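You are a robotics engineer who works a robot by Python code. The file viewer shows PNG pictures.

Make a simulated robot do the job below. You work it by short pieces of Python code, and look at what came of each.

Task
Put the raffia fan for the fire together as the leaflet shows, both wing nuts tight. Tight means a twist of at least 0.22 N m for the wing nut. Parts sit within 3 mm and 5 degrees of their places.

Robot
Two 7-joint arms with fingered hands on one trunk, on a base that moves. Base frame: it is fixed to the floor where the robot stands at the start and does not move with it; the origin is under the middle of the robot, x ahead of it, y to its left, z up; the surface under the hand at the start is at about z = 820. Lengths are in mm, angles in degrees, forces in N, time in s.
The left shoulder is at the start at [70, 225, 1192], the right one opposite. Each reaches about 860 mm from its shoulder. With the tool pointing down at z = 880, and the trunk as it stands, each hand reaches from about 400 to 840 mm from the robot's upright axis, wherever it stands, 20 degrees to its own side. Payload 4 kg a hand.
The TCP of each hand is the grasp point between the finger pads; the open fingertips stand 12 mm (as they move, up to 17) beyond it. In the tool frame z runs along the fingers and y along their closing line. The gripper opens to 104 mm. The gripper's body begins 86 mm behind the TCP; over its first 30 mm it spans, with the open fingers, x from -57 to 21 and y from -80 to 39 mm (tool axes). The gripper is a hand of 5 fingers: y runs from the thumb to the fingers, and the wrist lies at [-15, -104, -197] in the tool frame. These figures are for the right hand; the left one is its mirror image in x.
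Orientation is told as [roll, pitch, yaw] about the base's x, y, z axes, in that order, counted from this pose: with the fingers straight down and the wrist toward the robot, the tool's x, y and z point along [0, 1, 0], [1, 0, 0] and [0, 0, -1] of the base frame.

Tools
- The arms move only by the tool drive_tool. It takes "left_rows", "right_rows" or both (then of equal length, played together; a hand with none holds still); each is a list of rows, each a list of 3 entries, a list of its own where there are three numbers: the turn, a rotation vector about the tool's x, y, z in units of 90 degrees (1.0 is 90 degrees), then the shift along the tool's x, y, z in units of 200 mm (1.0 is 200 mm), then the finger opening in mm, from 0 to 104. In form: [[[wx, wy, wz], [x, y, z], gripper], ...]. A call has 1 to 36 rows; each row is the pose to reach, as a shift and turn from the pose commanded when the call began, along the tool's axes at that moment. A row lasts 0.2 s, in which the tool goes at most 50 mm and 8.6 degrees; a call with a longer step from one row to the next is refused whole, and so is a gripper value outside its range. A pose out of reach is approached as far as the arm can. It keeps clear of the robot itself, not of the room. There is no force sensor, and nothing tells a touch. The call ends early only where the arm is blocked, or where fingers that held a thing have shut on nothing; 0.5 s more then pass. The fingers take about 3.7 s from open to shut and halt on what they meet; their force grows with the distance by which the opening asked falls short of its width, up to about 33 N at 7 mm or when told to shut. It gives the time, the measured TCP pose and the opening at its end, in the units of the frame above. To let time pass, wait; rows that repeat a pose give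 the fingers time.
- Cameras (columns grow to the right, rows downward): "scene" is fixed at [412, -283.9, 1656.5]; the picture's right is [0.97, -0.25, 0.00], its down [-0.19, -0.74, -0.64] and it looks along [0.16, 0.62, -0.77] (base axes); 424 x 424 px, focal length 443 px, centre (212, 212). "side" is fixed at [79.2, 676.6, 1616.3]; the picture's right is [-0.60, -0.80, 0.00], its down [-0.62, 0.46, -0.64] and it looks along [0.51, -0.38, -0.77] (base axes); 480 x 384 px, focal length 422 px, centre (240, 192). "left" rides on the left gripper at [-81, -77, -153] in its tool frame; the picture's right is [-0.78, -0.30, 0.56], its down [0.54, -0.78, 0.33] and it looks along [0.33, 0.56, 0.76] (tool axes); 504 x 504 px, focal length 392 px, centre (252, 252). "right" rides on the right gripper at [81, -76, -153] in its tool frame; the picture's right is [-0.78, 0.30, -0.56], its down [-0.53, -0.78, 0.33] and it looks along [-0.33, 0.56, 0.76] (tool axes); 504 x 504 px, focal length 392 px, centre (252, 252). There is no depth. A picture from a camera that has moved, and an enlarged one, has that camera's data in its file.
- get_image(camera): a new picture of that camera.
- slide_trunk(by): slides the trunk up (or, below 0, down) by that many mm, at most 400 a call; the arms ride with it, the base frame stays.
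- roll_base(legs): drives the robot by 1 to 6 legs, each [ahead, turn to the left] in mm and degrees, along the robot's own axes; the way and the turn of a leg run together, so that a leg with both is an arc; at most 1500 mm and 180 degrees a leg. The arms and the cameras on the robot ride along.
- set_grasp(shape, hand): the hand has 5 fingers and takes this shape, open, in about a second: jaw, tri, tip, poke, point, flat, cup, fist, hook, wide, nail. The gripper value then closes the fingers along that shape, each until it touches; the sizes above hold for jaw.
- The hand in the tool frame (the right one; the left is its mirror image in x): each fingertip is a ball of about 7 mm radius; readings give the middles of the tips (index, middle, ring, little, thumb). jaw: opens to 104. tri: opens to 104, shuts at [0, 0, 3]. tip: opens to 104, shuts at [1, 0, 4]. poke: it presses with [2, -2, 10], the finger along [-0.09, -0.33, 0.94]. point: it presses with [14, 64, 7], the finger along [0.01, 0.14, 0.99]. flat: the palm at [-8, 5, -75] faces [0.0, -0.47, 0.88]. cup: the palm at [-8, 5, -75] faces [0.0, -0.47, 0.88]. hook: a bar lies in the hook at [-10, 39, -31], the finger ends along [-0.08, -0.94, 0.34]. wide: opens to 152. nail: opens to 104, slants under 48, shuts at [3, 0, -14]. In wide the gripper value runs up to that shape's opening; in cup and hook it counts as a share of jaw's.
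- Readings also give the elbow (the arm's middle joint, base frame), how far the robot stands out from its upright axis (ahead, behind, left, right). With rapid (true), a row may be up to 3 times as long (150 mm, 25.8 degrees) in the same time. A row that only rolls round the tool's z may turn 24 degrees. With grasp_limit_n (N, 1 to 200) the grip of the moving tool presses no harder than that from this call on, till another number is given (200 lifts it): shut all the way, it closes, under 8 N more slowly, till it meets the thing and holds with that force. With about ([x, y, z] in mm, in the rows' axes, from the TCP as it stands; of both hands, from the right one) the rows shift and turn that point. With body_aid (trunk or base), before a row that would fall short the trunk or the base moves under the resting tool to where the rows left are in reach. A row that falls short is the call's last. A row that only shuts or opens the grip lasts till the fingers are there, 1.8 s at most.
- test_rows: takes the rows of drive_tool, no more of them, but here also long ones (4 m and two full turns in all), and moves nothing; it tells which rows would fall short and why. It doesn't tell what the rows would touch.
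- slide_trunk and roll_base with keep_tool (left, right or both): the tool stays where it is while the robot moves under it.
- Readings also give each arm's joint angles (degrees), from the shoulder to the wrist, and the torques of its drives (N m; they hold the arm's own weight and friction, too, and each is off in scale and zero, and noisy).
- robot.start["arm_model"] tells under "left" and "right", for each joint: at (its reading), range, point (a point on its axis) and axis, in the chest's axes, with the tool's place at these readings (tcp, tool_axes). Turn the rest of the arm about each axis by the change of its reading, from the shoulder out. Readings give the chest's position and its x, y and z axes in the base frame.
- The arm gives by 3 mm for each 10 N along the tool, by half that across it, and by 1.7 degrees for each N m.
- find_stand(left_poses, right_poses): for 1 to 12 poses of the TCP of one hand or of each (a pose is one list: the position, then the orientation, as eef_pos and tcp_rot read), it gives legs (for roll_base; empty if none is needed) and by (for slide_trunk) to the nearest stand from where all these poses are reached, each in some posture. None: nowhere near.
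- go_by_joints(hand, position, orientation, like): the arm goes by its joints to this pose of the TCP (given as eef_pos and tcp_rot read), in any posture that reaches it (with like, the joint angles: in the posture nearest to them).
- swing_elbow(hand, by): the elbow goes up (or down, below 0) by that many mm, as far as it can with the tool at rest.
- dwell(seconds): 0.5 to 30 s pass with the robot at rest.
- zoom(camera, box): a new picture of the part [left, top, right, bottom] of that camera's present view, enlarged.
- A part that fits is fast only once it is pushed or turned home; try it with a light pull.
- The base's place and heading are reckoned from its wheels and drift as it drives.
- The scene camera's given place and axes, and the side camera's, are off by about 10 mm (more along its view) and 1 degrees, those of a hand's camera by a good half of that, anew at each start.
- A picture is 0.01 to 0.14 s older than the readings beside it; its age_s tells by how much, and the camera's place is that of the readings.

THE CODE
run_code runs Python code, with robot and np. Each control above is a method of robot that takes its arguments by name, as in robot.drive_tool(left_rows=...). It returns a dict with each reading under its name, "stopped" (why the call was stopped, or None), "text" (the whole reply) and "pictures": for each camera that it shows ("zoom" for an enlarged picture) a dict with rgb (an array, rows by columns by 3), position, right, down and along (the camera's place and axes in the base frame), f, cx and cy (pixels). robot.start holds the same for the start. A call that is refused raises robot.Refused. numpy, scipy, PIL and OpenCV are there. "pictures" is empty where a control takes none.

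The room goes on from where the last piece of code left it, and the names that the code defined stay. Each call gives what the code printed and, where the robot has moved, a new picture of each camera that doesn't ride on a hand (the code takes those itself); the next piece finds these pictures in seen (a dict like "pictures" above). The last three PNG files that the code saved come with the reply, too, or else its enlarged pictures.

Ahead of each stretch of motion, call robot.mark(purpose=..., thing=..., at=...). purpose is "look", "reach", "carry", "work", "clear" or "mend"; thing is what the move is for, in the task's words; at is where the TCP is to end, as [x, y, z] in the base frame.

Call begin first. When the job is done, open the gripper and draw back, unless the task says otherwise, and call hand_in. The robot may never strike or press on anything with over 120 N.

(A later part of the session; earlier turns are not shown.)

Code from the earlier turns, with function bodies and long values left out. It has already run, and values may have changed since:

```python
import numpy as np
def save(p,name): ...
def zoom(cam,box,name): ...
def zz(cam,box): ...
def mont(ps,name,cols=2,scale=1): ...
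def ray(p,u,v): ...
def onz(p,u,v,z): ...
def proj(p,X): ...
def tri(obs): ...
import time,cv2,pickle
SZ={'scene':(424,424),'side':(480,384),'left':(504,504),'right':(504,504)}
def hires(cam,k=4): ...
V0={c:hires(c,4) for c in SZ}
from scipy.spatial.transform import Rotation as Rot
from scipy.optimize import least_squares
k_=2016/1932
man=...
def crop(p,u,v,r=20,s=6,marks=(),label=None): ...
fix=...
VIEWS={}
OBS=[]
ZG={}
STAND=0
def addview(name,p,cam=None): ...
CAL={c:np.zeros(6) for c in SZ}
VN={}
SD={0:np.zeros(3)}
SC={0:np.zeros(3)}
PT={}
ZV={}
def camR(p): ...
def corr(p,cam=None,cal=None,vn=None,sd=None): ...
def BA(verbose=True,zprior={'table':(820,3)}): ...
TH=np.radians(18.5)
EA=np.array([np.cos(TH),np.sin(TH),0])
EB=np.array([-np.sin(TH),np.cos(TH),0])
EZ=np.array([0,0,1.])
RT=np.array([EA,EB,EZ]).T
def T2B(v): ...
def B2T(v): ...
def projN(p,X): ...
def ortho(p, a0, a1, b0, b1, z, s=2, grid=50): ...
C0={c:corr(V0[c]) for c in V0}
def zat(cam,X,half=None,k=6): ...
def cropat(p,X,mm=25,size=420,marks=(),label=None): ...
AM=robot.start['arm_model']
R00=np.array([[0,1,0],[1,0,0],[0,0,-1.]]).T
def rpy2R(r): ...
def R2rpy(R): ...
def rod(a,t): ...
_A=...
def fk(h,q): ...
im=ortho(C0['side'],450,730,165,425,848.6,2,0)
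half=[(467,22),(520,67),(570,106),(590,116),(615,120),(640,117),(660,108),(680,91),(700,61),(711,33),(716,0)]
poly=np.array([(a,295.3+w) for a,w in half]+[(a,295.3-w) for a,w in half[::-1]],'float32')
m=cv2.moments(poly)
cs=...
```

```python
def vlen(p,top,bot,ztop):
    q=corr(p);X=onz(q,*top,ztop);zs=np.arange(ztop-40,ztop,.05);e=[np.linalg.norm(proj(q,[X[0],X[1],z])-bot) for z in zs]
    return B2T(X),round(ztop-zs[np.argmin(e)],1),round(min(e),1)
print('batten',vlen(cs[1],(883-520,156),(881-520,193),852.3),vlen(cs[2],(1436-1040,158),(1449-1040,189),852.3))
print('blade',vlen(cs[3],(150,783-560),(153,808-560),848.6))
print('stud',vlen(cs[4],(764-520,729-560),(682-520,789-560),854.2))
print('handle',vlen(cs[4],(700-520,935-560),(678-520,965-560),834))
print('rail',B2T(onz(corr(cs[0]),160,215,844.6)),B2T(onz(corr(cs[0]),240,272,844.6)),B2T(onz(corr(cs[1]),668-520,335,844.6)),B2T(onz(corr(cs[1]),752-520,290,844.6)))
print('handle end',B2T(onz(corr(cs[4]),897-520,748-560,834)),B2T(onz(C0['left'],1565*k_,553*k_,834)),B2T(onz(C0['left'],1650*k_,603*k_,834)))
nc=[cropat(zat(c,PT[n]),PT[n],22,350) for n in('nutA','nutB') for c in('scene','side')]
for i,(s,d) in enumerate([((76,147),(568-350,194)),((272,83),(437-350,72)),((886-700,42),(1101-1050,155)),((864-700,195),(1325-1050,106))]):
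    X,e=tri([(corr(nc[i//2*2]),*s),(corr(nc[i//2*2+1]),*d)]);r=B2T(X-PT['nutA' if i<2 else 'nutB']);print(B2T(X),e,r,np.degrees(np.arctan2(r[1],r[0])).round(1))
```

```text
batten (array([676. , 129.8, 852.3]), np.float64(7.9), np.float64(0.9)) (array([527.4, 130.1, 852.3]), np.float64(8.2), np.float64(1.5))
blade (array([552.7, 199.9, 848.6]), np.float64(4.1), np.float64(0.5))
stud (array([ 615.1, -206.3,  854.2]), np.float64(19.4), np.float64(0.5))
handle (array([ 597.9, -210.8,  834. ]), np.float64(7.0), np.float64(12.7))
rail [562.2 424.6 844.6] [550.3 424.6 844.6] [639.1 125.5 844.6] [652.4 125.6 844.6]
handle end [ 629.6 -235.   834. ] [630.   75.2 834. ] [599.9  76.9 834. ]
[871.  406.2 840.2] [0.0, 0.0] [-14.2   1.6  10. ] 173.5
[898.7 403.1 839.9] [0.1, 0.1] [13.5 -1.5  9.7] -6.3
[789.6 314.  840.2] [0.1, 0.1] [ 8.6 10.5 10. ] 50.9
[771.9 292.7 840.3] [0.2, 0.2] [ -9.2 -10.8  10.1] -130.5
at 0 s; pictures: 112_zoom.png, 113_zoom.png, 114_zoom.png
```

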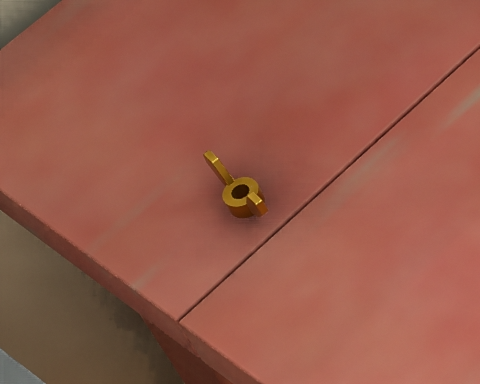

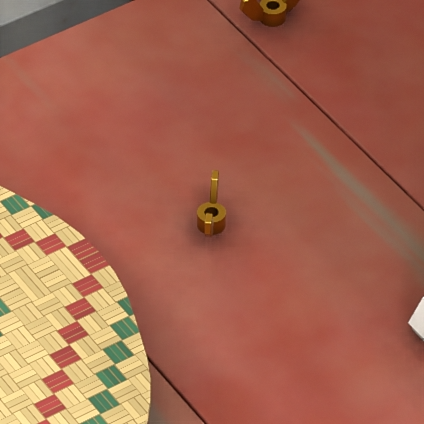

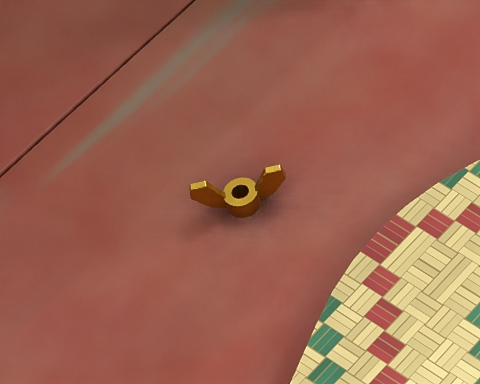

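```python
def Rz(d): return Rot.from_euler('z',d,degrees=True).as_matrix()
def trayR(nang,al=40):
    n=np.array([np.cos(np.radians(nang)),np.sin(np.radians(nang)),0]);c,s=np.cos(np.radians(al)),np.sin(np.radians(al))
    z=n*c-EZ*s;y=-n*s-EZ*c;return np.array([np.cross(y,z),y,z]).T
def downR(yaw): return Rz(yaw)@R00
ST=robot.start
def pose(h,r=None):
    r=r or ST;return np.array(r[h+'_eef_pos'],float),rpy2R(r[h+'_tcp_rot'])
def relrow(p0,R0,p,R,g):
    return [(Rot.from_matrix(R0.T@R).as_rotvec()/(np.pi/2)).tolist(),(R0.T@(p-p0)/200).tolist(),float(g)]
BC=np.array([601.9,295.2,848.8])   # table frame
GL=(np.array([517,347.5,848.8]),trayR(-42));GR=(np.array([693,245,848.8]),trayR(153))
def bladepose(G,c,ang): return (c+Rz(ang)@(G[0]-BC),Rz(ang)@G[1])
def inrobot(P,st): return (Rz(-st[2])@(P[0]-np.array([st[0],st[1],0])),Rz(-st[2])@P[1])
def slerp(A,B,t): return (A[0]+(B[0]-A[0])*t,A[1]@Rot.from_rotvec(Rot.from_matrix(A[1].T@B[1]).as_rotvec()*t).as_matrix())
FC=np.array([615.3,-206.3,848.8])
def up(P,d): return (P[0]+d*EZ,P[1])
def trial(st1,st2):
    rows={}
    for h,G in(('left',GL),('right',GR)):
        P0=pose(h);a=inrobot(up(G,70),st1);b=inrobot(G,st1);c=inrobot(up(bladepose(G,FC,-90),70),st2);d=inrobot(bladepose(G,FC,-90),st2)
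        W=[slerp(P0,a,t) for t in(.25,.5,.75,1)]+[b,a]+[slerp(a,c,t) for t in(.33,.66,1)]+[d]
        rows[h+'_rows']=[relrow(*P0,*w,24) for w in W]
    return robot.test_rows(**rows)
for st1,st2 in(((130,20,30),(130,20,-20)),((175,12,25),(175,12,-20)),((130,20,40),(130,20,-30))):
    r=trial(st1,st2);print(st1,st2,r['text'])
print({k:v for k,v in r.items() if k!='text'})
```

```text
(130, 20, 30) (130, 20, -20) every row is in reach
left fingertips at the last pose, as now bent (base frame): [[573.0, 81.0, 803.0], [557.0, 88.0, 801.0], [542.0, 97.0, 803.0], [533.0, 115.0, 818.0], [539.0, 15.0, 893.0]]
right fingertips at the last pose, as now bent (base frame): [[520.0, -184.0, 802.0], [503.0, -182.0, 801.0], [486.0, -183.0, 803.0], [469.0, -195.0, 817.0], [523.0, -110.0, 892.0]]
(175, 12, 25) (175, 12, -20) every row is in reach
left fingertips at the last pose, as now bent (base frame): [[528.0, 73.0, 803.0], [512.0, 80.0, 801.0], [497.0, 90.0, 803.0], [488.0, 107.0, 818.0], [494.0, 7.0, 893.0]]
right fingertips at the last pose, as now bent (base frame): [[475.0, -192.0, 802.0], [458.0, -190.0, 801.0], [441.0, -191.0, 803.0], [424.0, -203.0, 817.0], [478.0, -118.0, 892.0]]
(130, 20, 40) (130, 20, -30) every row is in reach
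left fingertips at the last pose, as now bent (base frame): [[550.0, 179.0, 803.0], [533.0, 183.0, 801.0], [517.0, 190.0, 803.0], [505.0, 206.0, 818.0], [529.0, 108.0, 893.0]]
right fingertips at the last pose, as now bent (base frame): [[544.0, -91.0, 802.0], [527.0, -92.0, 801.0], [510.0, -96.0, 803.0], [496.0, -110.0, 817.0], [534.0, -17.0, 893.0]]
{'stopped': None, 'every row is in reach': '', 'left fingertips at the last pose, as now bent (base frame)': [[550.0, 179.0, 803.0], [533.0, 183.0, 801.0], [517.0, 190.0, 803.0], [505.0, 206.0, 818.0], [529.0, 108.0, 893.0]], 'right fingertips at the last pose, as now bent (base frame)': [[544.0, -91.0, 802.0], [527.0, -92.0, 801.0], [510.0, -96.0, 803.0], [496.0, -110.0, 817.0], [534.0, -17.0, 893.0]], 'pictures': {}}
at 0 s; pictures: scene, side
```

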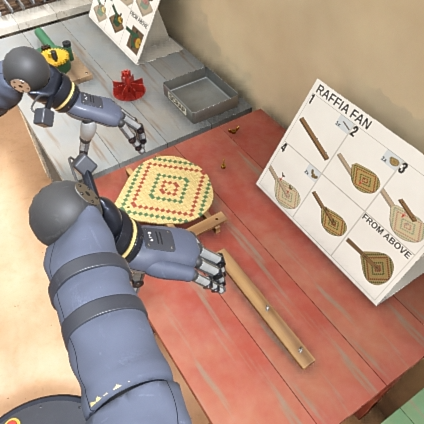

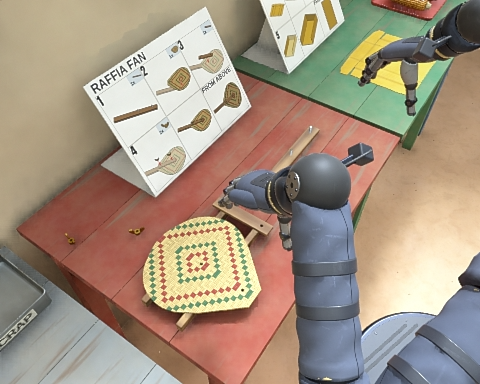

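```python
def tst(h,W,g=24):
    P0=pose(h);r=robot.test_rows(**{h+'_rows':[relrow(*P0,*w,g) for w in W]});return r['text'].split('\n')[0][:420]
NA=B2T(PT['nutA']);NB=B2T(PT['nutB']);S1T=B2T(PT['stud1']);S2T=B2T(PT['stud2'])
st=(140,20,-22)
for nm,N,yaws in(('A',NA,(-6.4,83.6,-96.4)),('B',NB,(50.2,-39.8))):
    for y in yaws: print(nm,y,tst('left',[inrobot((N+[0,0,80],downR(y)),st),inrobot((N,downR(y)),st)]))
for h in('right','left'):
  for nm,S in(('s1',S1T),('s2',S2T)):
    for sg in(1,-1):
        print(h,nm,sg,tst(h,[inrobot((S+[0,0,10],downR(sg*y)),st) for y in range(0,241,15)]))
```

```text
A -6.4 every row is in reach
A 83.6 every row is in reach
A -96.4 left hand would fall short: row 1, 2 (row 1: the arm is stretched; short by 46.0 mm and 10.0 degrees; no clear posture reaches the last pose from here; it does with the base 200.0 mm ahead and 0.0 to the left and the trunk moved by -150.0; with body_aid the robot looks for a place from which the rows are in reach)
B 50.2 every row is in reach
B -39.8 every row is in reach
right s1 1 right hand would fall short: row 7, 8, 9, 10, 11, 12 (row 7: joint 3, 5 at its end (1 is at the shoulder); short by 1.0 mm and 16.0 degrees; another posture of the arm reaches the last pose; with body_aid the robot looks for a place from which the rows are in reach)
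right s1 -1 right hand would fall short: row 15, 16, 17 (row 15: joint 3, 5 at its end (1 is at the shoulder); short by 1.0 mm and 75.0 degrees; another posture of the arm reaches the last pose; with body_aid the robot looks for a place from which the rows are in reach)
right s2 1 right hand would fall short: row 4, 5, 6, 7, 8, 9, 10, 11, 12 (row 4: joint 7 at its end (1 is at the shoulder); short by 0.0 mm and 4.0 degrees; another posture of the arm reaches the last pose; with body_aid the robot looks for a place from which the rows are in reach)
right s2 -1 right hand would fall short: row 15, 16, 17 (row 15: joint 7 at its end (1 is at the shoulder); short by 2.0 mm and 108.0 degrees; another posture of the arm reaches the last pose; with body_aid the robot looks for a place from which the rows are in reach)
left s1 1 left hand would fall short: row 1, 2, 3, 4, 5, 6, 7, 8, 9, 10, 11, 12 (row 1: the arm would meet the other arm; short by 51.0 mm and 2.0 degrees; another posture of the arm reaches the last pose; with body_aid the robot looks for a place from which the rows are in reach)
left s1 -1 left hand would fall short: row 1, 2, 15, 16, 17 (row 1: the arm would meet the other arm; short by 51.0 mm and 2.0 degrees; the last pose is in reach with the trunk moved by 50.0 mm; with body_aid the robot looks for a place from which the rows are in reach)
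left s2 1 left hand would fall short: row 1, 2, 3, 4, 5, 6, 7, 8, 9, 10, 11, 12 (row 1: the arm would meet the other arm; short by 164.0 mm and 8.0 degrees; another posture of the arm reaches the last pose; with body_aid the robot looks for a place from which the rows are in reach)
left s2 -1 left hand would fall short: row 1, 2, 3, 4, 5, 6, 14, 15, 16, 17 (row 1: the arm would meet the other arm; short by 164.0 mm and 8.0 degrees; no clear posture reaches the last pose from here; it does with the base 100.0 mm ahead and 0.0 to the left; it does with the tool turned by [-30.0, -4.0, 0.0] degrees about the base axes; with body_aid the robot looks for a place from which the rows are in reach)
at 0 s; pictures: scene, side
```

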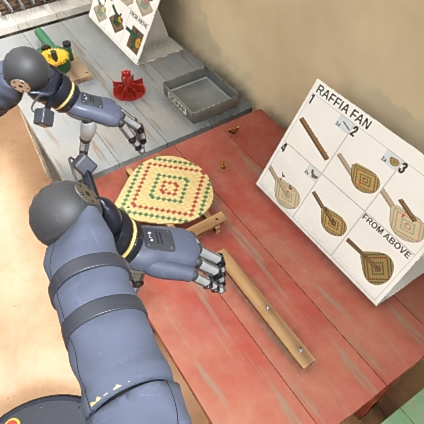

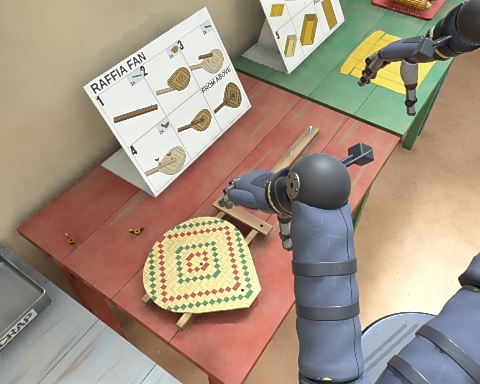

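```python
CMD={};GRIP={'left':104,'right':104};LOG=[]
def show(r,hs=('left','right')):
    print('t',r.get('t'),'stopped',r['stopped'])
    for h in hs:
        p,R=pose(h,r);print(h,'T',B2T(p),'rpyT',R2rpy(RT.T@R),'gap',r[h+'_finger_gap'],'q',r[h+'_joint angles'],'elb',B2T(r[h+'_elbow']));print('   tips',r[h+'_fingertips'],'tq',r[h+'_joint torques'])
def upd(r,sync=()):
    global ST;ST=r;LOG.append({k:v for k,v in r.items() if k!='pictures'})
    for h in sync: CMD[h]=pose(h,r)
    return r
robot.mark(purpose='reach',thing='fan blade',at=[385,415,1113])
r=upd(robot.roll_base(legs=[[145,48.5]]),('left','right'));show(r);print(r['text'])
STAND=1;SC[1]=np.array(r['robot x, y, heading'][:2]+[0.]);SD[1]=np.zeros(3)
V1={c:addview(c+'1',hires(c,3)) for c in('left','right')}
mont([V1['left'],V1['right']],'a.png',2,0.5)
```

```text
t 3.0 stopped None
left T [ 255.6  551.9 1059.1] rpyT [-0.   0.1 30.9] gap 103.4 q [-15.1, 66.3, 45.4, 134.4, 73.4, -93.6, 25.9] elb [ -90.3  497.3 1073. ]
   tips [[-6.4, 57.9, 2.9], [10.7, 58.6, 4.5], [28.3, 59.5, -0.4], [43.0, 57.2, -19.2], [-0.5, -59.2, 1.8]] tq [3.05, 11.54, 4.28, 0.76, -0.11, 0.85, -0.13]
right T [ 489.7  279.7 1113.5] rpyT [ 0.   0.1 31. ] gap 103.7 q [109.7, 12.3, -85.9, 113.1, -105.5, 96.8, -80.8] elb [ 604.6  -27.5 1303.2]
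   tips [[6.1, 59.1, 2.9], [-10.3, 58.6, 4.1], [-28.1, 59.2, 0.7], [-43.2, 56.5, -19.6], [0.3, -59.2, 2.2]] tq [14.05, 1.31, 6.69, -1.51, -0.82, -0.14, 0.2]
t: 3.0
left_eef_pos: [67.3, 604.5, 1059.1]
left_tcp_rot: [0.0, 0.1, 49.4]
left_finger_gap: 103.4
left_shape: jaw
left_fingertips: [[-6.4, 57.9, 2.9], [10.7, 58.6, 4.5], [28.3, 59.5, -0.4], [43.0, 57.2, -19.2], [-0.5, -59.2, 1.8]]
left_joint angles: [-15.1, 66.3, 45.4, 134.4, 73.4, -93.6, 25.9]
left_joint torques: [3.05, 11.54, 4.28, 0.76, -0.11, 0.85, -0.13]
left_elbow: [-243.4, 443.0, 1073.0]
right_eef_pos: [375.7, 420.6, 1113.5]
right_tcp_rot: [0.0, 0.1, 49.5]
right_finger_gap: 103.7
right_shape: jaw
right_fingertips: [[6.1, 59.1, 2.9], [-10.3, 58.6, 4.1], [-28.1, 59.2, 0.7], [-43.2, 56.5, -19.6], [0.3, -59.2, 2.2]]
right_joint angles: [109.7, 12.3, -85.9, 113.1, -105.5, 96.8, -80.8]
right_joint torques: [14.05, 1.31, 6.69, -1.51, -0.82, -0.14, 0.2]
right_elbow: [582.1, 165.8, 1303.2]
trunk travel left (down, up): [-687.0, 253.0]
robot x, y, heading: [126.8, 55.2, 49.5]
stands out: [515.0, 270.0, 608.0, 334.0]
chest position: [124.5, 57.4, 1192.0]
chest axes: [[0.6512, 0.7589, -0.0004], [-0.7589, 0.6512, -0.0005], [-0.0002, 0.0006, 1.0]]
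at 3 s; pictures: scene, side, a.png
```

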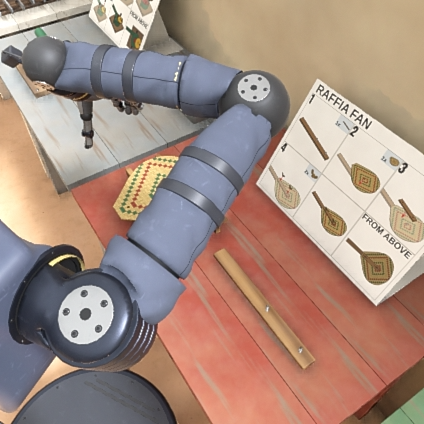

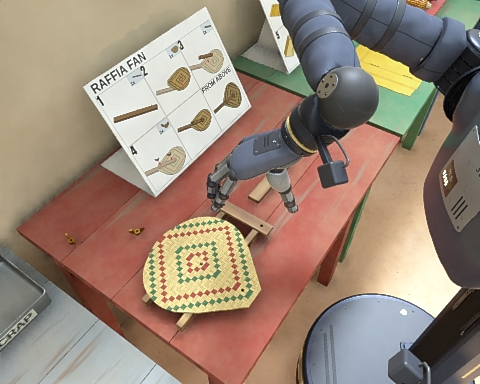

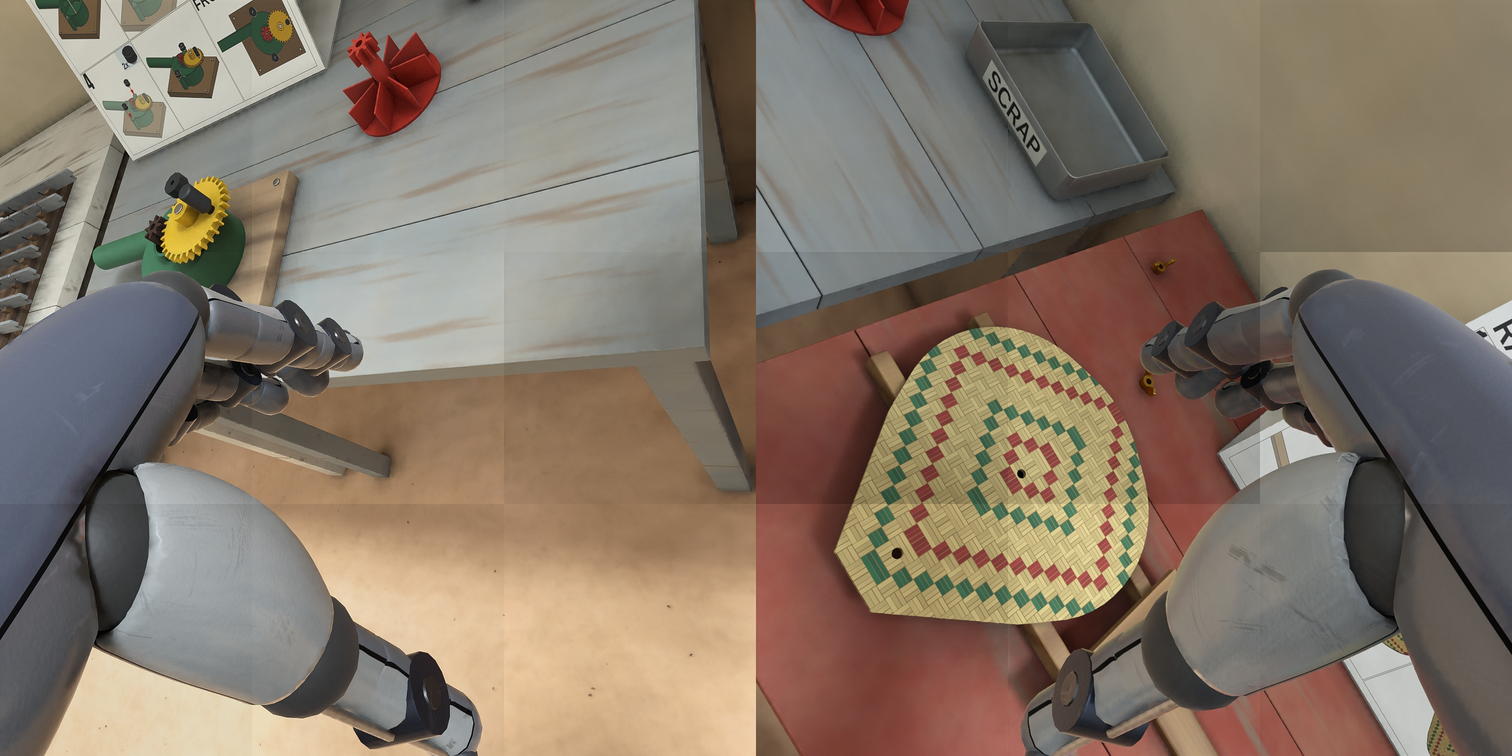

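```python
def rect(q,X,e1,e2,half,s):
    n=int(2*half*s);t=(np.arange(n)+.5)/s-half
    G=X+t[None,:,None]*e1+t[:,None,None]*e2;u,v=projN(q,G);H,W=q['rgb'].shape[:2]
    if u.min()<0 or v.min()<0 or u.max()>W or v.max()>H or (X-q['position'])@q['along']<0: return None
    g=cv2.remap(np.asarray(q['rgb']).astype('uint8'),(u-.5).astype('float32'),(v-.5).astype('float32'),cv2.INTER_LINEAR)
    return cv2.GaussianBlur(g.astype('float32'),(0,0),1.0)
def match(qr,qn,X,e1,e2,half=12,srch=4,s=4,Xn=None,f1=None,f2=None):
    Xn=X if Xn is None else Xn;f1=e1 if f1 is None else f1;f2=e2 if f2 is None else f2
    a=rect(qr,X,e1,e2,half,s);b=rect(qn,Xn,f1,f2,half+srch,s)
    if a is None or b is None: return None
    m=cv2.matchTemplate(b,a,cv2.TM_CCOEFF_NORMED);i,j=np.unravel_index(m.argmax(),m.shape)
    if min(i,j)==0 or i==m.shape[0]-1 or j==m.shape[1]-1: return None
    dj=.5*(m[i,j-1]-m[i,j+1])/(m[i,j-1]-2*m[i,j]+m[i,j+1]-1e-9);di=.5*(m[i-1,j]-m[i+1,j])/(m[i-1,j]-2*m[i,j]+m[i+1,j]-1e-9)
    return proj(qn,Xn+f1*((j+dj)/s-srch)+f2*((i+di)/s-srch)),float(m[i,j])
PATCH={}  # name -> (ref view, e1, e2, half)
LE2=(PT['lTL']-PT['lBL']);LE2/=np.linalg.norm(LE2)
def newpatch(n,ref,X,e1,e2,half=12,zg=None):
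    PT[n]=np.array(X,float);PATCH[n]=(ref,e1,e2,half);OBS.append((ref,n,*proj(corr(VIEWS[ref]),X),.4))
    if zg: ZG[n]=zg
for i,(a,b) in enumerate([(515,295),(560,250),(560,340),(610,200),(610,390),(660,230),(660,360),(695,295),(610,250),(610,340),(660,295),(562,295)]): newpatch('B%d'%i,'side0',T2B([a,b,848.6]),EA,EB,13,'blade')
for n in('lBL','lX1','lX2','lBR','lB1','lB2','lML','lTL'): PATCH[n]=('scene0',EB,LE2,8)
def onplane(q,u,v,X0,n):
    o,d=ray(q,u,v);return o+d*((X0-o)@n)/(d@n)
LN=np.cross(EB,LE2)
for i,uv in enumerate([(1133,590),(1128,706),(1160,756),(1255,698),(1305,840),(1335,893),(1462,1025),(1510,1072),(1480,885),(1610,1000),(1392,962),(1257,772),(1303,625),(1445,728),(1520,1120),(1345,925)]):
    newpatch('LP%d'%i,'scene0',onplane(corr(V0['scene']),*uv,PT['lBL'],LN),EB,LE2,13)
def refX(n):
    ref,e1,e2,half=PATCH[n];o=[o for o in OBS if o[0]==ref and o[1]==n][0];qr=corr(VIEWS[ref])
    return qr,onplane(qr,o[2],o[3],PT[n],np.cross(e1,e2))
def automatch(vn,srch=4,thr=.85,skip=()):
    qn=corr(VIEWS[vn]);have={o[1] for o in OBS if o[0]==vn};got=[]
    for n,(ref,e1,e2,half) in PATCH.items():
        if n in have or n.startswith(tuple(skip)): continue
        qr,X=refX(n);m=match(qr,qn,X,e1,e2,half,srch)
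        if m and m[1]>thr: OBS.append((vn,n,*m[0],.4));got.append(n)
    print(vn,got)
for c in SZ: automatch(c+'0')
def addobs(v,d,k=1,off=(0,0),sig=1.2):
    for n,uv in d.items(): OBS.append((v,n,(uv[0]-off[0])*k,(uv[1]-off[1])*k,sig))
addobs('right1',dict(bladeC=(1021,474),bladeN=(896.5,553),tL1=(856,331),tL2=(1016,276),tL3=(1126,236),tBL=(1204,209)),2,(756,0),2)
addobs('left1',dict(gscrew=(276,182),gp1=(699,151)),2,(0,0),1.5);addobs('scene0',dict(gscrew=(345.5,292.5),gp1=(478,655),gp2=(668,573)));addobs('right1',dict(gp1=(820,294),gp2=(983,247)),2,(756,0),2);addobs('side0',dict(gp1=(623,1458),gp2=(395,1279)))
BA(False);automatch('right1');BA()
mont([crop(VIEWS[o[0]],o[2],o[3],12,6,[o[2:4]],o[1]+o[0]) for o in OBS if o[1][:2] in('gs','gp') or (o[0]=='right1' and o[1][0]=='t')],'m.png',8)
```

```text
scene0 ['B0', 'B1', 'B2', 'B3', 'B4', 'B5', 'B6', 'B7', 'B8', 'B9', 'B10', 'B11']
side0 ['LP0', 'LP1', 'LP2', 'LP3', 'LP4', 'LP5', 'LP6', 'LP7', 'LP8', 'LP9', 'LP10', 'LP11', 'LP12', 'LP13', 'LP14', 'LP15']
left0 ['B0', 'B1', 'B2', 'B3', 'B4', 'B5', 'B6', 'B7', 'B8', 'B9', 'B10', 'B11', 'LP0', 'LP1', 'LP2', 'LP3', 'LP11']
right0 ['LP5', 'LP6', 'LP7', 'LP9', 'LP10', 'LP14', 'LP15']
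right1 ['B0', 'B1', 'B2', 'B3', 'B4', 'B5', 'B6', 'B7', 'B8', 'B9', 'B10', 'B11', 'lBL', 'lB2', 'lTL']
left0 26 rms 0.20 max lB1 0.6 ([-0.01, -0.04, -0.01], array([ 0.2, -0.2,  0.2]))
left1 2 rms 0.68 max gp1 0.8 ([-0.02, 0.05, 0.01], array([-0.2, -0. , -0.2]))
right0 17 rms 0.20 max stud2 0.4 ([0.0, -0.03, 0.03], array([-0.1,  0.2, -0.1]))
right1 23 rms 1.84 max tL3 5.6 ([-0.01, -0.01, -0.02], array([0.2, 0. , 0. ]))
scene0 51 rms 0.32 max gp1 1.2 
side0 55 rms 0.26 max cobBL 0.6 
scene [-0.38, -0.18, 0.52] [ -4.5  -3.  -10.8]
side [0.12, 0.18, 0.0] [ 3.7  2.7 -8.4]
left [-0.32, -0.14, 0.34] [ 0.7 -1.6  6.8]
right [0.64, 0.53, 0.01] [-1.  -0.1  4.2]
{'bat': 852.2, 'blade': 848.4, 'g': 800.8, 'lb': 833.5, 'lm': 946.4, 'nut': 830.2, 'stud': 854.2, 'table': 821.4} {1: (array([3.2, 4.1]), -0.02)}
at 3 s; pictures: m.png
```

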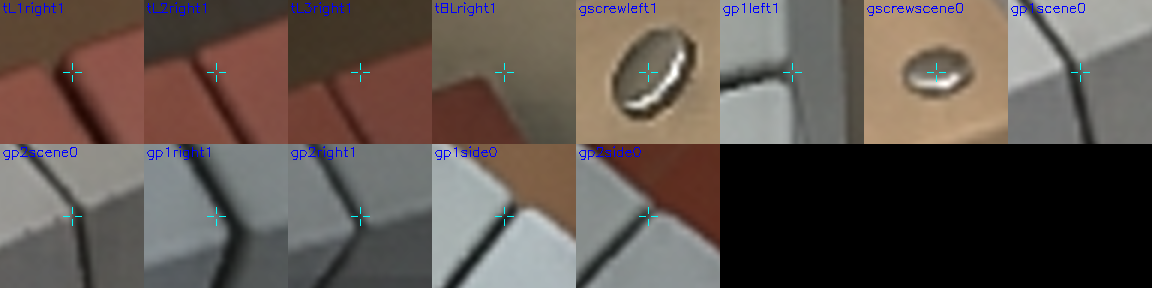

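```python
def nudge(v,n,dx,dy,sig=.7):
    for i,o in enumerate(OBS):
        if o[0]==v and o[1]==n: OBS[i]=(v,n,o[2]+dx,o[3]+dy,sig)
def drop(v,*ns): OBS[:]=[o for o in OBS if not(o[0]==v and o[1] in ns)]
for a in [('right1','tL1',-2,-1.8),('right1','tL2',-4,-3.3),('right1','tL3',-5,.8),('right1','tBL',-3.5,.5),('left1','gscrew',.8,0),('left1','gp1',-.5,-.5),('scene0','gp1',-1.7,-1),('scene0','gp2',1.5,-.7),('right1','gp1',3.5,3.3),('right1','gp2',.2,1.8),('side0','gp1',2.3,-2),('side0','gp2',.7,-1.4)]: nudge(*a)
drop('right1','lB2','lTL');BA()
def odo2T(P):
    s=SD[STAND];Q=Rz(np.degrees(s[2]));c=SC[STAND];return (B2T(Q@(P[0]-c)+c+[s[0],s[1],0]),RT.T@Q@P[1])
def T2odo(P):
    s=SD[STAND];Q=Rz(np.degrees(s[2]));c=SC[STAND];return (Q.T@(T2B(P[0])-c-[s[0],s[1],0])+c,Q.T@RT@P[1])
def cur(h): return odo2T(pose(h))
def cmd(h): return odo2T(CMD[h])
def tips(h): p,R=cur(h);return np.array(ST[h+'_fingertips'])@R.T+p
def show(r,hs=('left','right')):
    print('t',r.get('t'),'stopped',r['stopped'],'chest z',r['chest position'][2])
    for h in hs:
        p,R=odo2T(pose(h,r));c=cmd(h);print(h,'T',p,'rpy',R2rpy(R),'err',p-c[0],np.degrees(Rot.from_matrix(R@c[1].T).as_rotvec()),'gap',r[h+'_finger_gap'],'q',r[h+'_joint angles'],'elb',B2T(r[h+'_elbow']));print('   tips',r[h+'_fingertips'],'tq',r[h+'_joint torques'])
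def ang(A,B): return np.degrees(np.linalg.norm(Rot.from_matrix(A.T@B).as_rotvec()))
def bez(W):
    def f(t):
        L=list(W)
        while len(L)>1: L=[slerp(L[i],L[i+1],t) for i in range(len(L)-1)]
        return L[0]
    return f
def plan(F,G={},v=40,w=7.5,nmin=2):
    # F: hand -> function of t in 0..1 giving a table-frame pose; eased, evenly paced rows
    ts=np.linspace(0,1,121);cost=np.zeros(120)
    for h,f in F.items():
        P=[f(t) for t in ts];cost=np.maximum(cost,[max(np.linalg.norm(P[i+1][0]-P[i][0])/v,ang(P[i][1],P[i+1][1])/w) for i in range(120)])
    c=np.concatenate([[0],np.cumsum(cost+1e-9)]);n=max(nmin,int(np.ceil(c[-1]+1.5)))
    wt=np.array([min(1,(i+.8)/2.3,(n-i-.3)/2.5) for i in range(n)]);s=np.cumsum(wt)/wt.sum();tt=np.interp(s*c[-1],c,ts)
    out={}
    for h,f in F.items():
        g=G.get(h,GRIP[h]);out[h]=[(f(t),g(t) if callable(g) else g) for t in tt]
    return out
def torows(pl): return {h+'_rows':[relrow(*CMD[h],*T2odo(P),g) for P,g in L] for h,L in pl.items()}
def check(pl): 
    t=robot.test_rows(**torows(pl))['text'];return '\n'.join(l for l in t.split('\n') if 'fingertips at' not in l)
def run(pl,test=True,quiet=False,**kw):
    if test:
        t=check(pl)
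        if not t.startswith('every row'): raise RuntimeError(t)
    r=upd(robot.drive_tool(**torows(pl),**kw))
    for h,L in pl.items():
        CMD[h]=T2odo(L[-1][0]) if r['stopped'] is None else pose(h,r);GRIP[h]=L[-1][1]
    if not quiet or r['stopped']: show(r,tuple(pl))
    return r
def mark(purpose,thing,P): robot.mark(purpose=purpose,thing=thing,at=[round(float(x),1) for x in T2odo(P)[0]])
def nvec(a): return np.array([np.cos(np.radians(a)),np.sin(np.radians(a)),0])
pp=poly.reshape(-1,1,2)
for G in(GL,GR):
    print('inside',cv2.pointPolygonTest(pp,(float(G[0][0]),float(G[0][1])),True))
for h,G in(('left',GL),('right',GR)):
    for t in ([6,11.5,4],[-11,11.5,4],[-27,12.5,0],[-42,14,-12],[0,-12,3]):
        t=np.array(t,float)*[-1 if h=='left' else 1,1,1];X=G[0]+G[1]@t;print(h,X,round(cv2.pointPolygonTest(pp,(float(X[0]),float(X[1])),True),1))
```

```text
left0 26 rms 0.16 max lB1 0.5 ([-0.0, -0.05, 0.0], array([ 0.3, -0.1,  0.2]))
left1 2 rms 0.18 max gp1 0.3 ([-0.03, 0.05, -0.01], array([-0.2, -0.2, -0.2]))
right0 17 rms 0.20 max stud2 0.4 ([0.0, -0.02, 0.02], array([-0.3,  0.1,  0.1]))
right1 21 rms 0.64 max bladeN 1.8 ([-0.0, -0.02, -0.01], array([ 0.2,  0.2, -0.1]))
scene0 51 rms 0.26 max tBL 0.8 
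side0 55 rms 0.26 max tL1 0.7 
scene [-0.37, -0.16, 0.5] [ -4.5  -2.9 -11.2]
side [0.11, 0.16, 0.0] [ 3.8  2.4 -8.9]
left [-0.29, -0.15, 0.34] [ 1.  -1.5  6.7]
right [0.65, 0.57, 0.01] [-1.2 -0.4  4.2]
{'bat': 852.2, 'blade': 848.3, 'g': 800.7, 'lb': 833.5, 'lm': 946.5, 'nut': 830.2, 'stud': 854.2, 'table': 821.5} {1: (array([3. , 3.6]), -0.04)}
inside 9.340250600545767
inside 10.42774109547642
left [517.8 354.9 837.4] 4.3
left [506.4 342.2 837.4] 6.5
left [493.  332.8 839.2] 5.0
left [475.4 328.5 845.8] -3.1
left [524.4 340.8 856.1] 19.3
right [699.6 248.4 837.4] 5.5
right [691.9 233.2 837.4] 6.2
right [687.9 217.3 839.2] 0.6
right [690.1 199.3 845.8] -11.2
right [684.1 249.5 856.1] 20.4
at 3 s; pictures: none, as the robot has not moved
```

```python
GL=(np.array([518.5,346,851.]),trayR(-42));GR=(np.array([691,246,851.]),trayR(153))
PL=(GL[0]-35*nvec(-42)+22*EZ,GL[1]);PR=(GR[0]-35*nvec(153)+22*EZ,GR[1])
pl=plan({'left':bez([cmd('left'),(PL[0]+110*EZ,slerp(cmd('left'),PL,.75)[1]),PL]),'right':bez([cmd('right'),(PR[0]+150*EZ,slerp(cmd('right'),PR,.75)[1]),PR])},{'left':26,'right':26},w=7)
print(len(pl['left']),check(pl))
mark('reach','fan blade',GR)
r=run(pl)
V2={c:addview(c+'2',hires(c,3)) for c in('left','right')}
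mont([V2['left'],V2['right']],'a.png',2,0.5)
```

```text
18 every row is in reach
t 7.2 stopped None chest z 1191.8
left T [492.7 371.3 871.6] rpy [ -0.3  50.1 137.9] err [ 0.2  1.9 -1.4] [ 0.1 -0.2  0.1] gap 25.7 q [-66.1, 146.0, 36.4, 112.3, 98.9, -33.9, 171.6] elb [ 216.8  526.8 1289. ]
   tips [[-5.9, 19.9, 4.3], [11.0, 19.9, 4.2], [27.1, 20.4, -0.5], [42.4, 22.4, -12.3], [0.1, -21.4, 2.8]] tq [14.11, 1.7, 4.38, -0.04, 0.19, 0.2, -0.15]
right T [724.4 229.7 873.2] rpy [  0.1  50.  -27.1] err [ 2.3 -0.4  0.2] [ 0.1 -0.  -0.2] gap 24.7 q [76.9, 24.7, -85.7, 57.2, -86.3, 82.5, -90.9] elb [ 631.2  -91.9 1124.5]
   tips [[6.0, 20.7, 4.6], [-10.7, 20.5, 4.5], [-27.1, 21.5, 0.7], [-43.8, 21.5, -12.7], [-0.9, -20.7, 2.6]] tq [19.6, 1.14, 5.88, 1.85, -0.01, -0.24, 0.27]
at 7 s; pictures: scene, side, a.png
```

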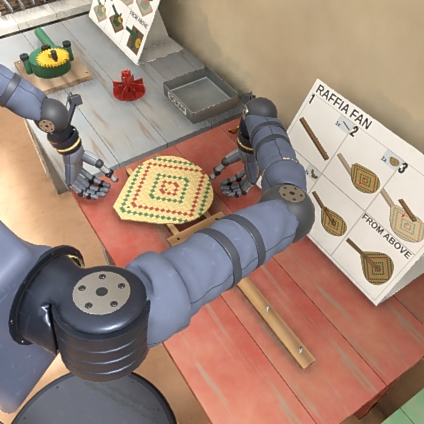

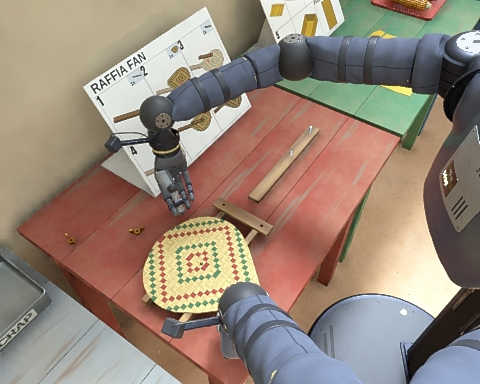

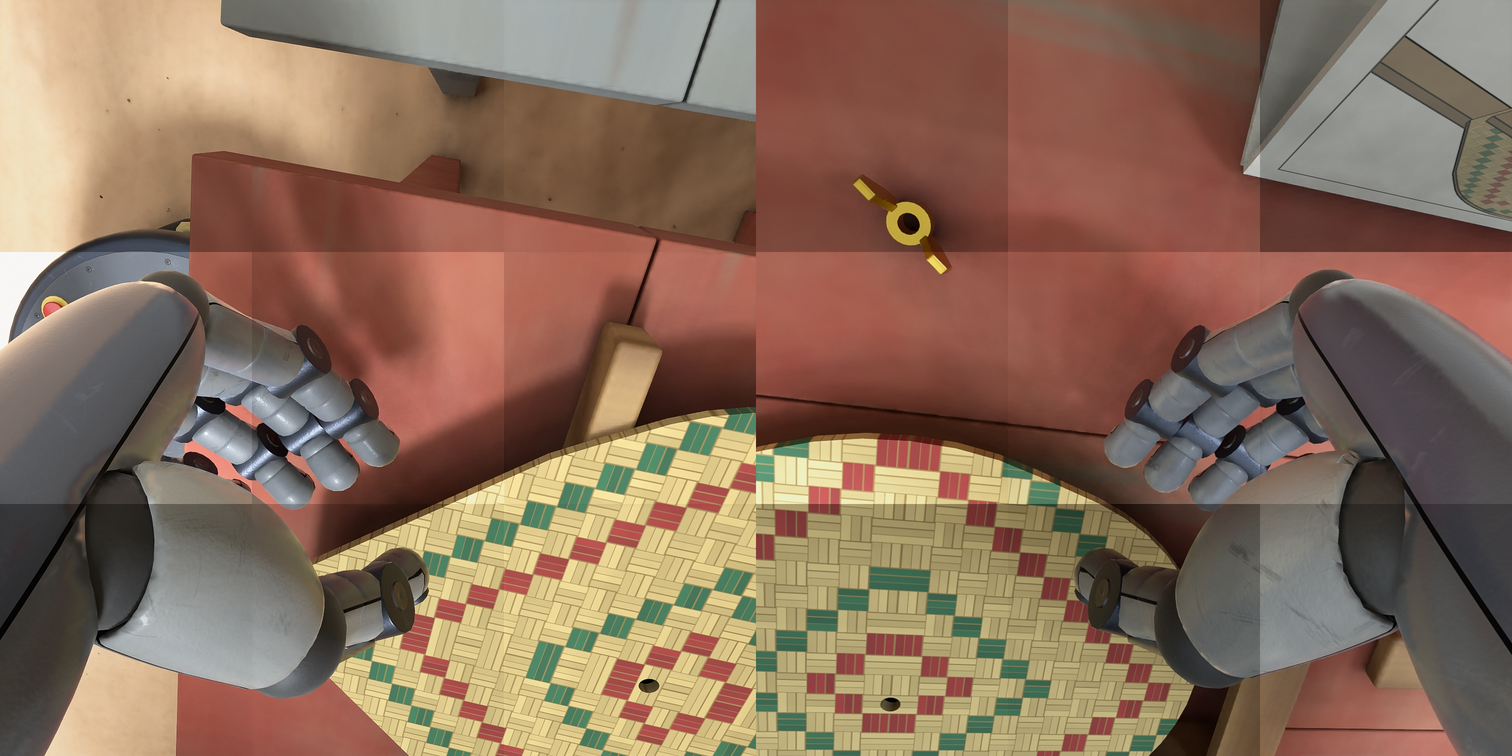

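```python
addobs('left2',dict(bladeC=(648.5,685.5),tL1=(657,239),gp1=(685,102)),2,(0,0),3)
addobs('right2',dict(bladeC=(890,704),nutB=(908.5,223.5)),2,(756,0),2)
BA(False);automatch('left2',skip=('l','L'));automatch('right2');BA()
mont([crop(VIEWS[o[0]],o[2],o[3],30,3,[o[2:4]],o[1]+o[0]) for o in OBS if o[0] in('left2','right2') and o[1][0]!='B'],'m.png',8)
show(ST);print(tips('left'),tips('right'))
for n in('bladeC','bladeN','stud1','stud2'): print(n,B2T(PT[n]))
```

```text
left2 ['B2', 'B11']
right2 ['B3', 'B8', 'B10']
left0 26 rms 0.16 max lB1 0.5 ([0.01, -0.05, 0.0], array([ 0.4, -0.1,  0.2]))
left1 2 rms 0.13 max gp1 0.2 ([-0.03, 0.04, -0.0], array([-0.2, -0.1, -0.2]))
left2 5 rms 2.25 max tL1 4.2 ([-0.0, -0.01, 0.01], array([ 0.1, -0. ,  0. ]))
right0 17 rms 0.19 max stud2 0.4 ([0.02, -0.02, 0.01], array([-0.3,  0.1,  0.1]))
right1 21 rms 0.65 max bladeN 1.8 ([-0.0, -0.02, 0.01], array([ 0.2,  0.3, -0. ]))
right2 5 rms 0.44 max bladeC 1.0 ([-0.01, -0.01, 0.01], array([-0.1, -0.2, -0.1]))
scene0 51 rms 0.26 max tBL 0.8 
side0 55 rms 0.26 max lBR 0.6 
scene [-0.37, -0.28, 0.33] [  1.8  -2.5 -11.8]
side [0.12, 0.01, -0.15] [ 3.8  0.7 -7.5]
left [-0.38, -0.24, 0.17] [ 1.3 -4.6  9.3]
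right [0.81, 0.5, -0.15] [ 0.9 -2.8  8.2]
{'bat': 850.4, 'blade': 846.5, 'g': 799.0, 'lb': 831.7, 'lm': 945.0, 'nut': 828.3, 'stud': 852.4, 'table': 819.6} {1: (array([ 1.9, -0.1]), -0.08)}
t 7.2 stopped None chest z 1191.8
left T [490.6 367.9 871.6] rpy [ -0.3  50.1 137.8] err [ 0.2  1.9 -1.4] [ 0.1 -0.2  0.1] gap 25.7 q [-66.1, 146.0, 36.4, 112.3, 98.9, -33.9, 171.6] elb [ 216.8  526.8 1289. ]
   tips [[-5.9, 19.9, 4.3], [11.0, 19.9, 4.2], [27.1, 20.4, -0.5], [42.4, 22.4, -12.3], [0.1, -21.4, 2.8]] tq [14.11, 1.7, 4.38, -0.04, 0.19, 0.2, -0.15]
right T [722.3 226.1 873.2] rpy [  0.1  50.  -27.2] err [ 2.3 -0.4  0.2] [ 0.1 -0.  -0.2] gap 24.7 q [76.9, 24.7, -85.7, 57.2, -86.3, 82.5, -90.9] elb [ 631.2  -91.9 1124.5]
   tips [[6.0, 20.7, 4.6], [-10.7, 20.5, 4.5], [-27.1, 21.5, 0.7], [-43.8, 21.5, -12.7], [-0.9, -20.7, 2.6]] tq [19.6, 1.14, 5.88, 1.85, -0.01, -0.24, 0.27]
[[487.5 378.7 853.6]
 [476.2 366.1 853.6]
 [462.5 356.8 856.2]
 [444.6 352.3 862.2]
 [502.3 357.2 886.2]] [[733.7 227.  854.4]
 [726.1 212.2 854.6]
 [721.7 195.9 856.2]
 [723.2 176.4 864.8]
 [708.3 232.3 887.4]]
bladeC [605.8 294.2 846.5]
bladeN [500.9 294.  846.5]
stud1 [ 621.1 -104.1  852.3]
stud2 [ 621.1 -208.6  852.4]
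at 7 s; pictures: m.png
```

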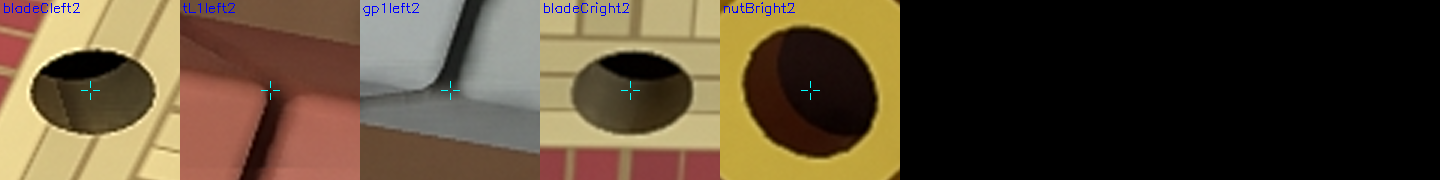

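```python
for a in [('left2','bladeC',1,.7),('left2','tL1',2.3,.3,1.2),('left2','gp1',-2.3,-1.5,1.2),('right2','bladeC',.7,.7),('right2','nutB',0,.7)]: nudge(*a)
for i,(a,b) in enumerate([(580,385),(545,350),(585,320),(600,360),(700,300),(680,330),(640,325),(670,265),(640,270)]): newpatch('B%d'%(i+20),'side0',T2B([a,b,ZV['blade']]),EA,EB,9,'blade')
for v in('scene0','left0','right1','left2','right2'): automatch(v,2.5,skip=('l','L'))
BA()
def drawtips(p,h,rad=7):
    q=corr(p);im=np.asarray(q['rgb']).astype('uint8').copy()
    for X in tips(h):
        X=T2B(X);u,v=proj(q,X);r=rad*q['f']/((X-q['position'])@q['along']);cv2.circle(im,(int((u-.5)*16),int((v-.5)*16)),int(r*16),(0,255,0),1,cv2.LINE_AA,4)
    return im
ims=[]
for h in('left','right'):
    X=T2B(cur(h)[0]);ims+=[drawtips(cropat(V2[h],X,45,480),h)]+[drawtips(cropat(zat(c,X),X,45,480),h) for c in('scene','side')]
mont(ims,'a.png',3)
```

```text
scene0 ['B20', 'B21', 'B22', 'B23', 'B24', 'B25', 'B26', 'B27', 'B28']
left0 ['B20', 'B21', 'B22', 'B23', 'B24', 'B25', 'B26', 'B27', 'B28']
right1 ['B20', 'B21', 'B22', 'B23', 'B24', 'B25', 'B26', 'B27', 'B28']
left2 ['B20', 'B21', 'B22', 'B23']
right2 ['B26', 'B27', 'B28']
left0 35 rms 0.16 max lB1 0.5 ([-0.0, -0.06, 0.0], array([ 0.3, -0.1,  0.2]))
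left1 2 rms 0.12 max gp1 0.2 ([-0.03, 0.04, -0.0], array([-0.2, -0.1, -0.2]))
left2 9 rms 0.47 max tL1 1.4 ([-0.02, -0.02, -0.0], array([ 0.1, -0. , -0. ]))
right0 17 rms 0.19 max stud2 0.4 ([0.02, -0.01, 0.01], array([-0.3,  0.1,  0.1]))
right1 30 rms 0.54 max bladeN 1.8 ([-0.01, -0.01, 0.02], array([0.2, 0.3, 0. ]))
right2 8 rms 0.09 max bladeC 0.2 ([-0.02, -0.02, 0.01], array([-0.1, -0.2, -0.1]))
scene0 60 rms 0.23 max tBL 0.8 
side0 64 rms 0.25 max lBR 0.7 
scene [-0.37, -0.27, 0.33] [  1.8  -2.3 -11.2]
side [0.11, 0.02, -0.15] [ 3.7  0.6 -7. ]
left [-0.4, -0.24, 0.19] [ 1.5 -4.8  9.6]
right [0.81, 0.51, -0.14] [ 0.8 -2.8  8.5]
{'bat': 850.3, 'blade': 846.4, 'g': 798.8, 'lb': 831.5, 'lm': 944.8, 'nut': 828.2, 'stud': 852.2, 'table': 819.4} {1: (array([ 2.1, -0.3]), -0.08)}
at 7 s; pictures: a.png
```

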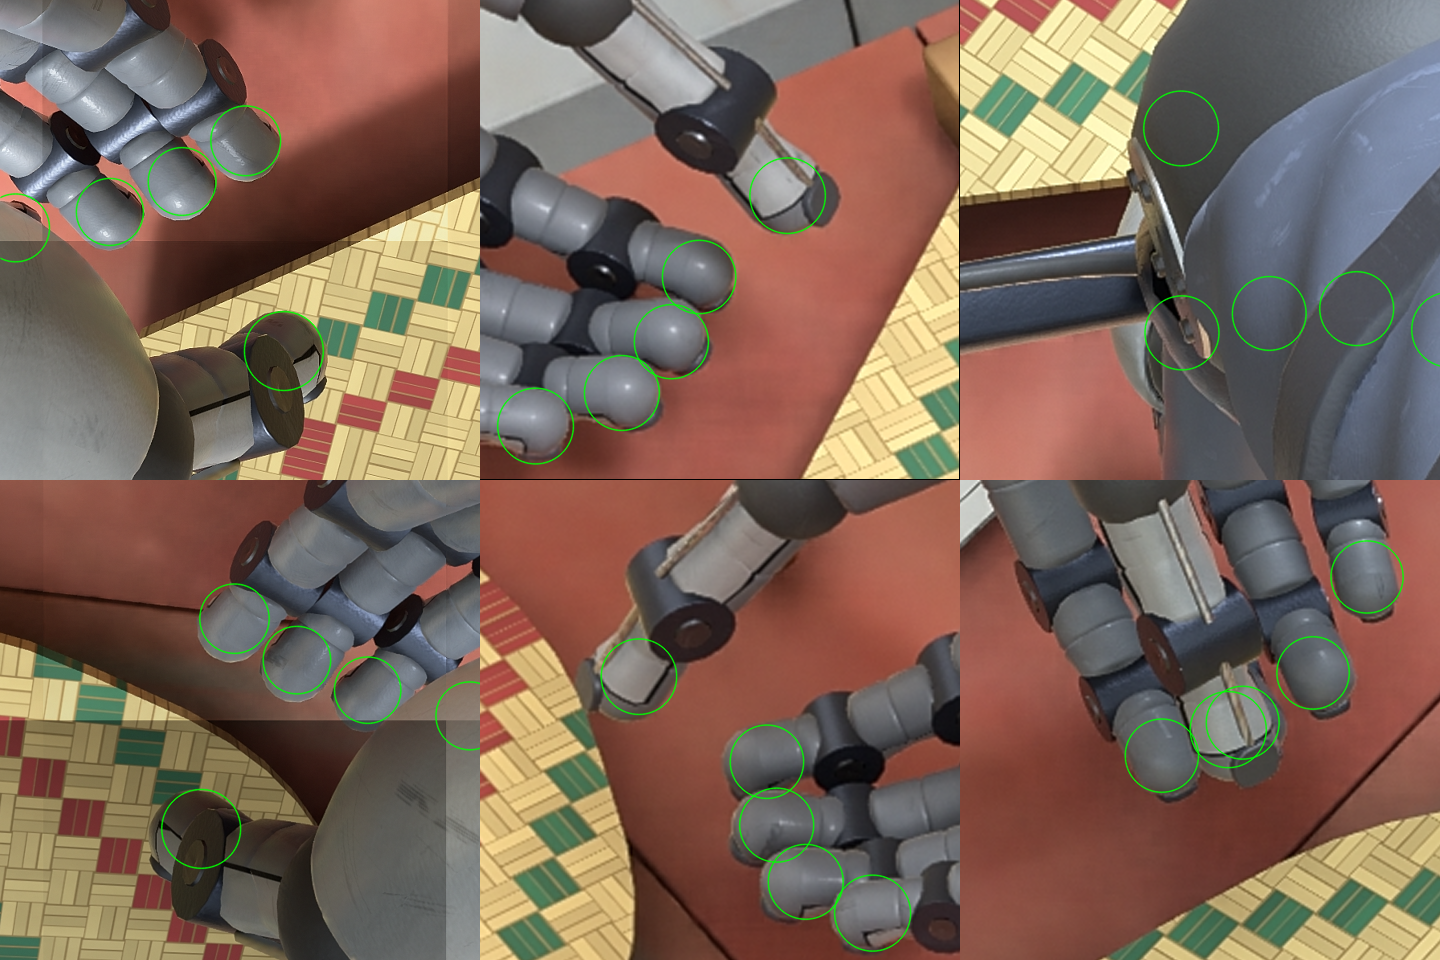

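```python
def sync(*hs):
    for h in hs or('left','right'): CMD[h]=pose(h)
sync()
BC=B2T(PT['bladeC']);d=BC-[601.9,295.2,848.6]
GL=(np.array([518.5,346,851.3])+d,trayR(-43));GR=(np.array([691,246,852.])+d,trayR(153))
pl=plan({'left':bez([cmd('left'),(GL[0]-30*nvec(-43),GL[1]),(GL[0]-22*nvec(-43),GL[1]),GL]),'right':bez([cmd('right'),(GR[0]-30*nvec(153),GR[1]),(GR[0]-22*nvec(153),GR[1]),GR])},v=10)
print(len(pl['left']),check(pl))
mark('reach','fan blade',GR)
r=run(pl)
def look(hs=('left','right'),mm=45,name='a.png'):
    ims=[]
    for h in hs:
        X=T2B(cur(h)[0]);ims+=[drawtips(cropat(zat(h,X,k=2),X,mm,480),h)]+[drawtips(cropat(zat(c,X),X,mm,480),h) for c in('scene','side')]
    mont(ims,name,3)
look();print(tips('left'),tips('right'))
```

```text
7 left hand would fall short: row 2, 3, 4, 5, 6, 7 (row 2: joint 1, 2, 7 at its end (1 is at the shoulder); short by 8.0 mm and 0.0 degrees; another posture of the arm reaches the last pose; with body_aid the robot looks for a place from which the rows are in reach)
Traceback (most recent call last):
  File "code21", line 10, in <module>
    r=run(pl)
  File "code17", line 43, in run
    if not t.startswith('every row'): raise RuntimeError(t)
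                                      ^^^^^^^^^^^^^^^^^^^^^
RuntimeError: left hand would fall short: row 2, 3, 4, 5, 6, 7 (row 2: joint 1, 2, 7 at its end (1 is at the shoulder); short by 8.0 mm and 0.0 degrees; another posture of the arm reaches the last pose; with body_aid the robot looks for a place from which the rows are in reach)
at 7 s; pictures: scene, side
```

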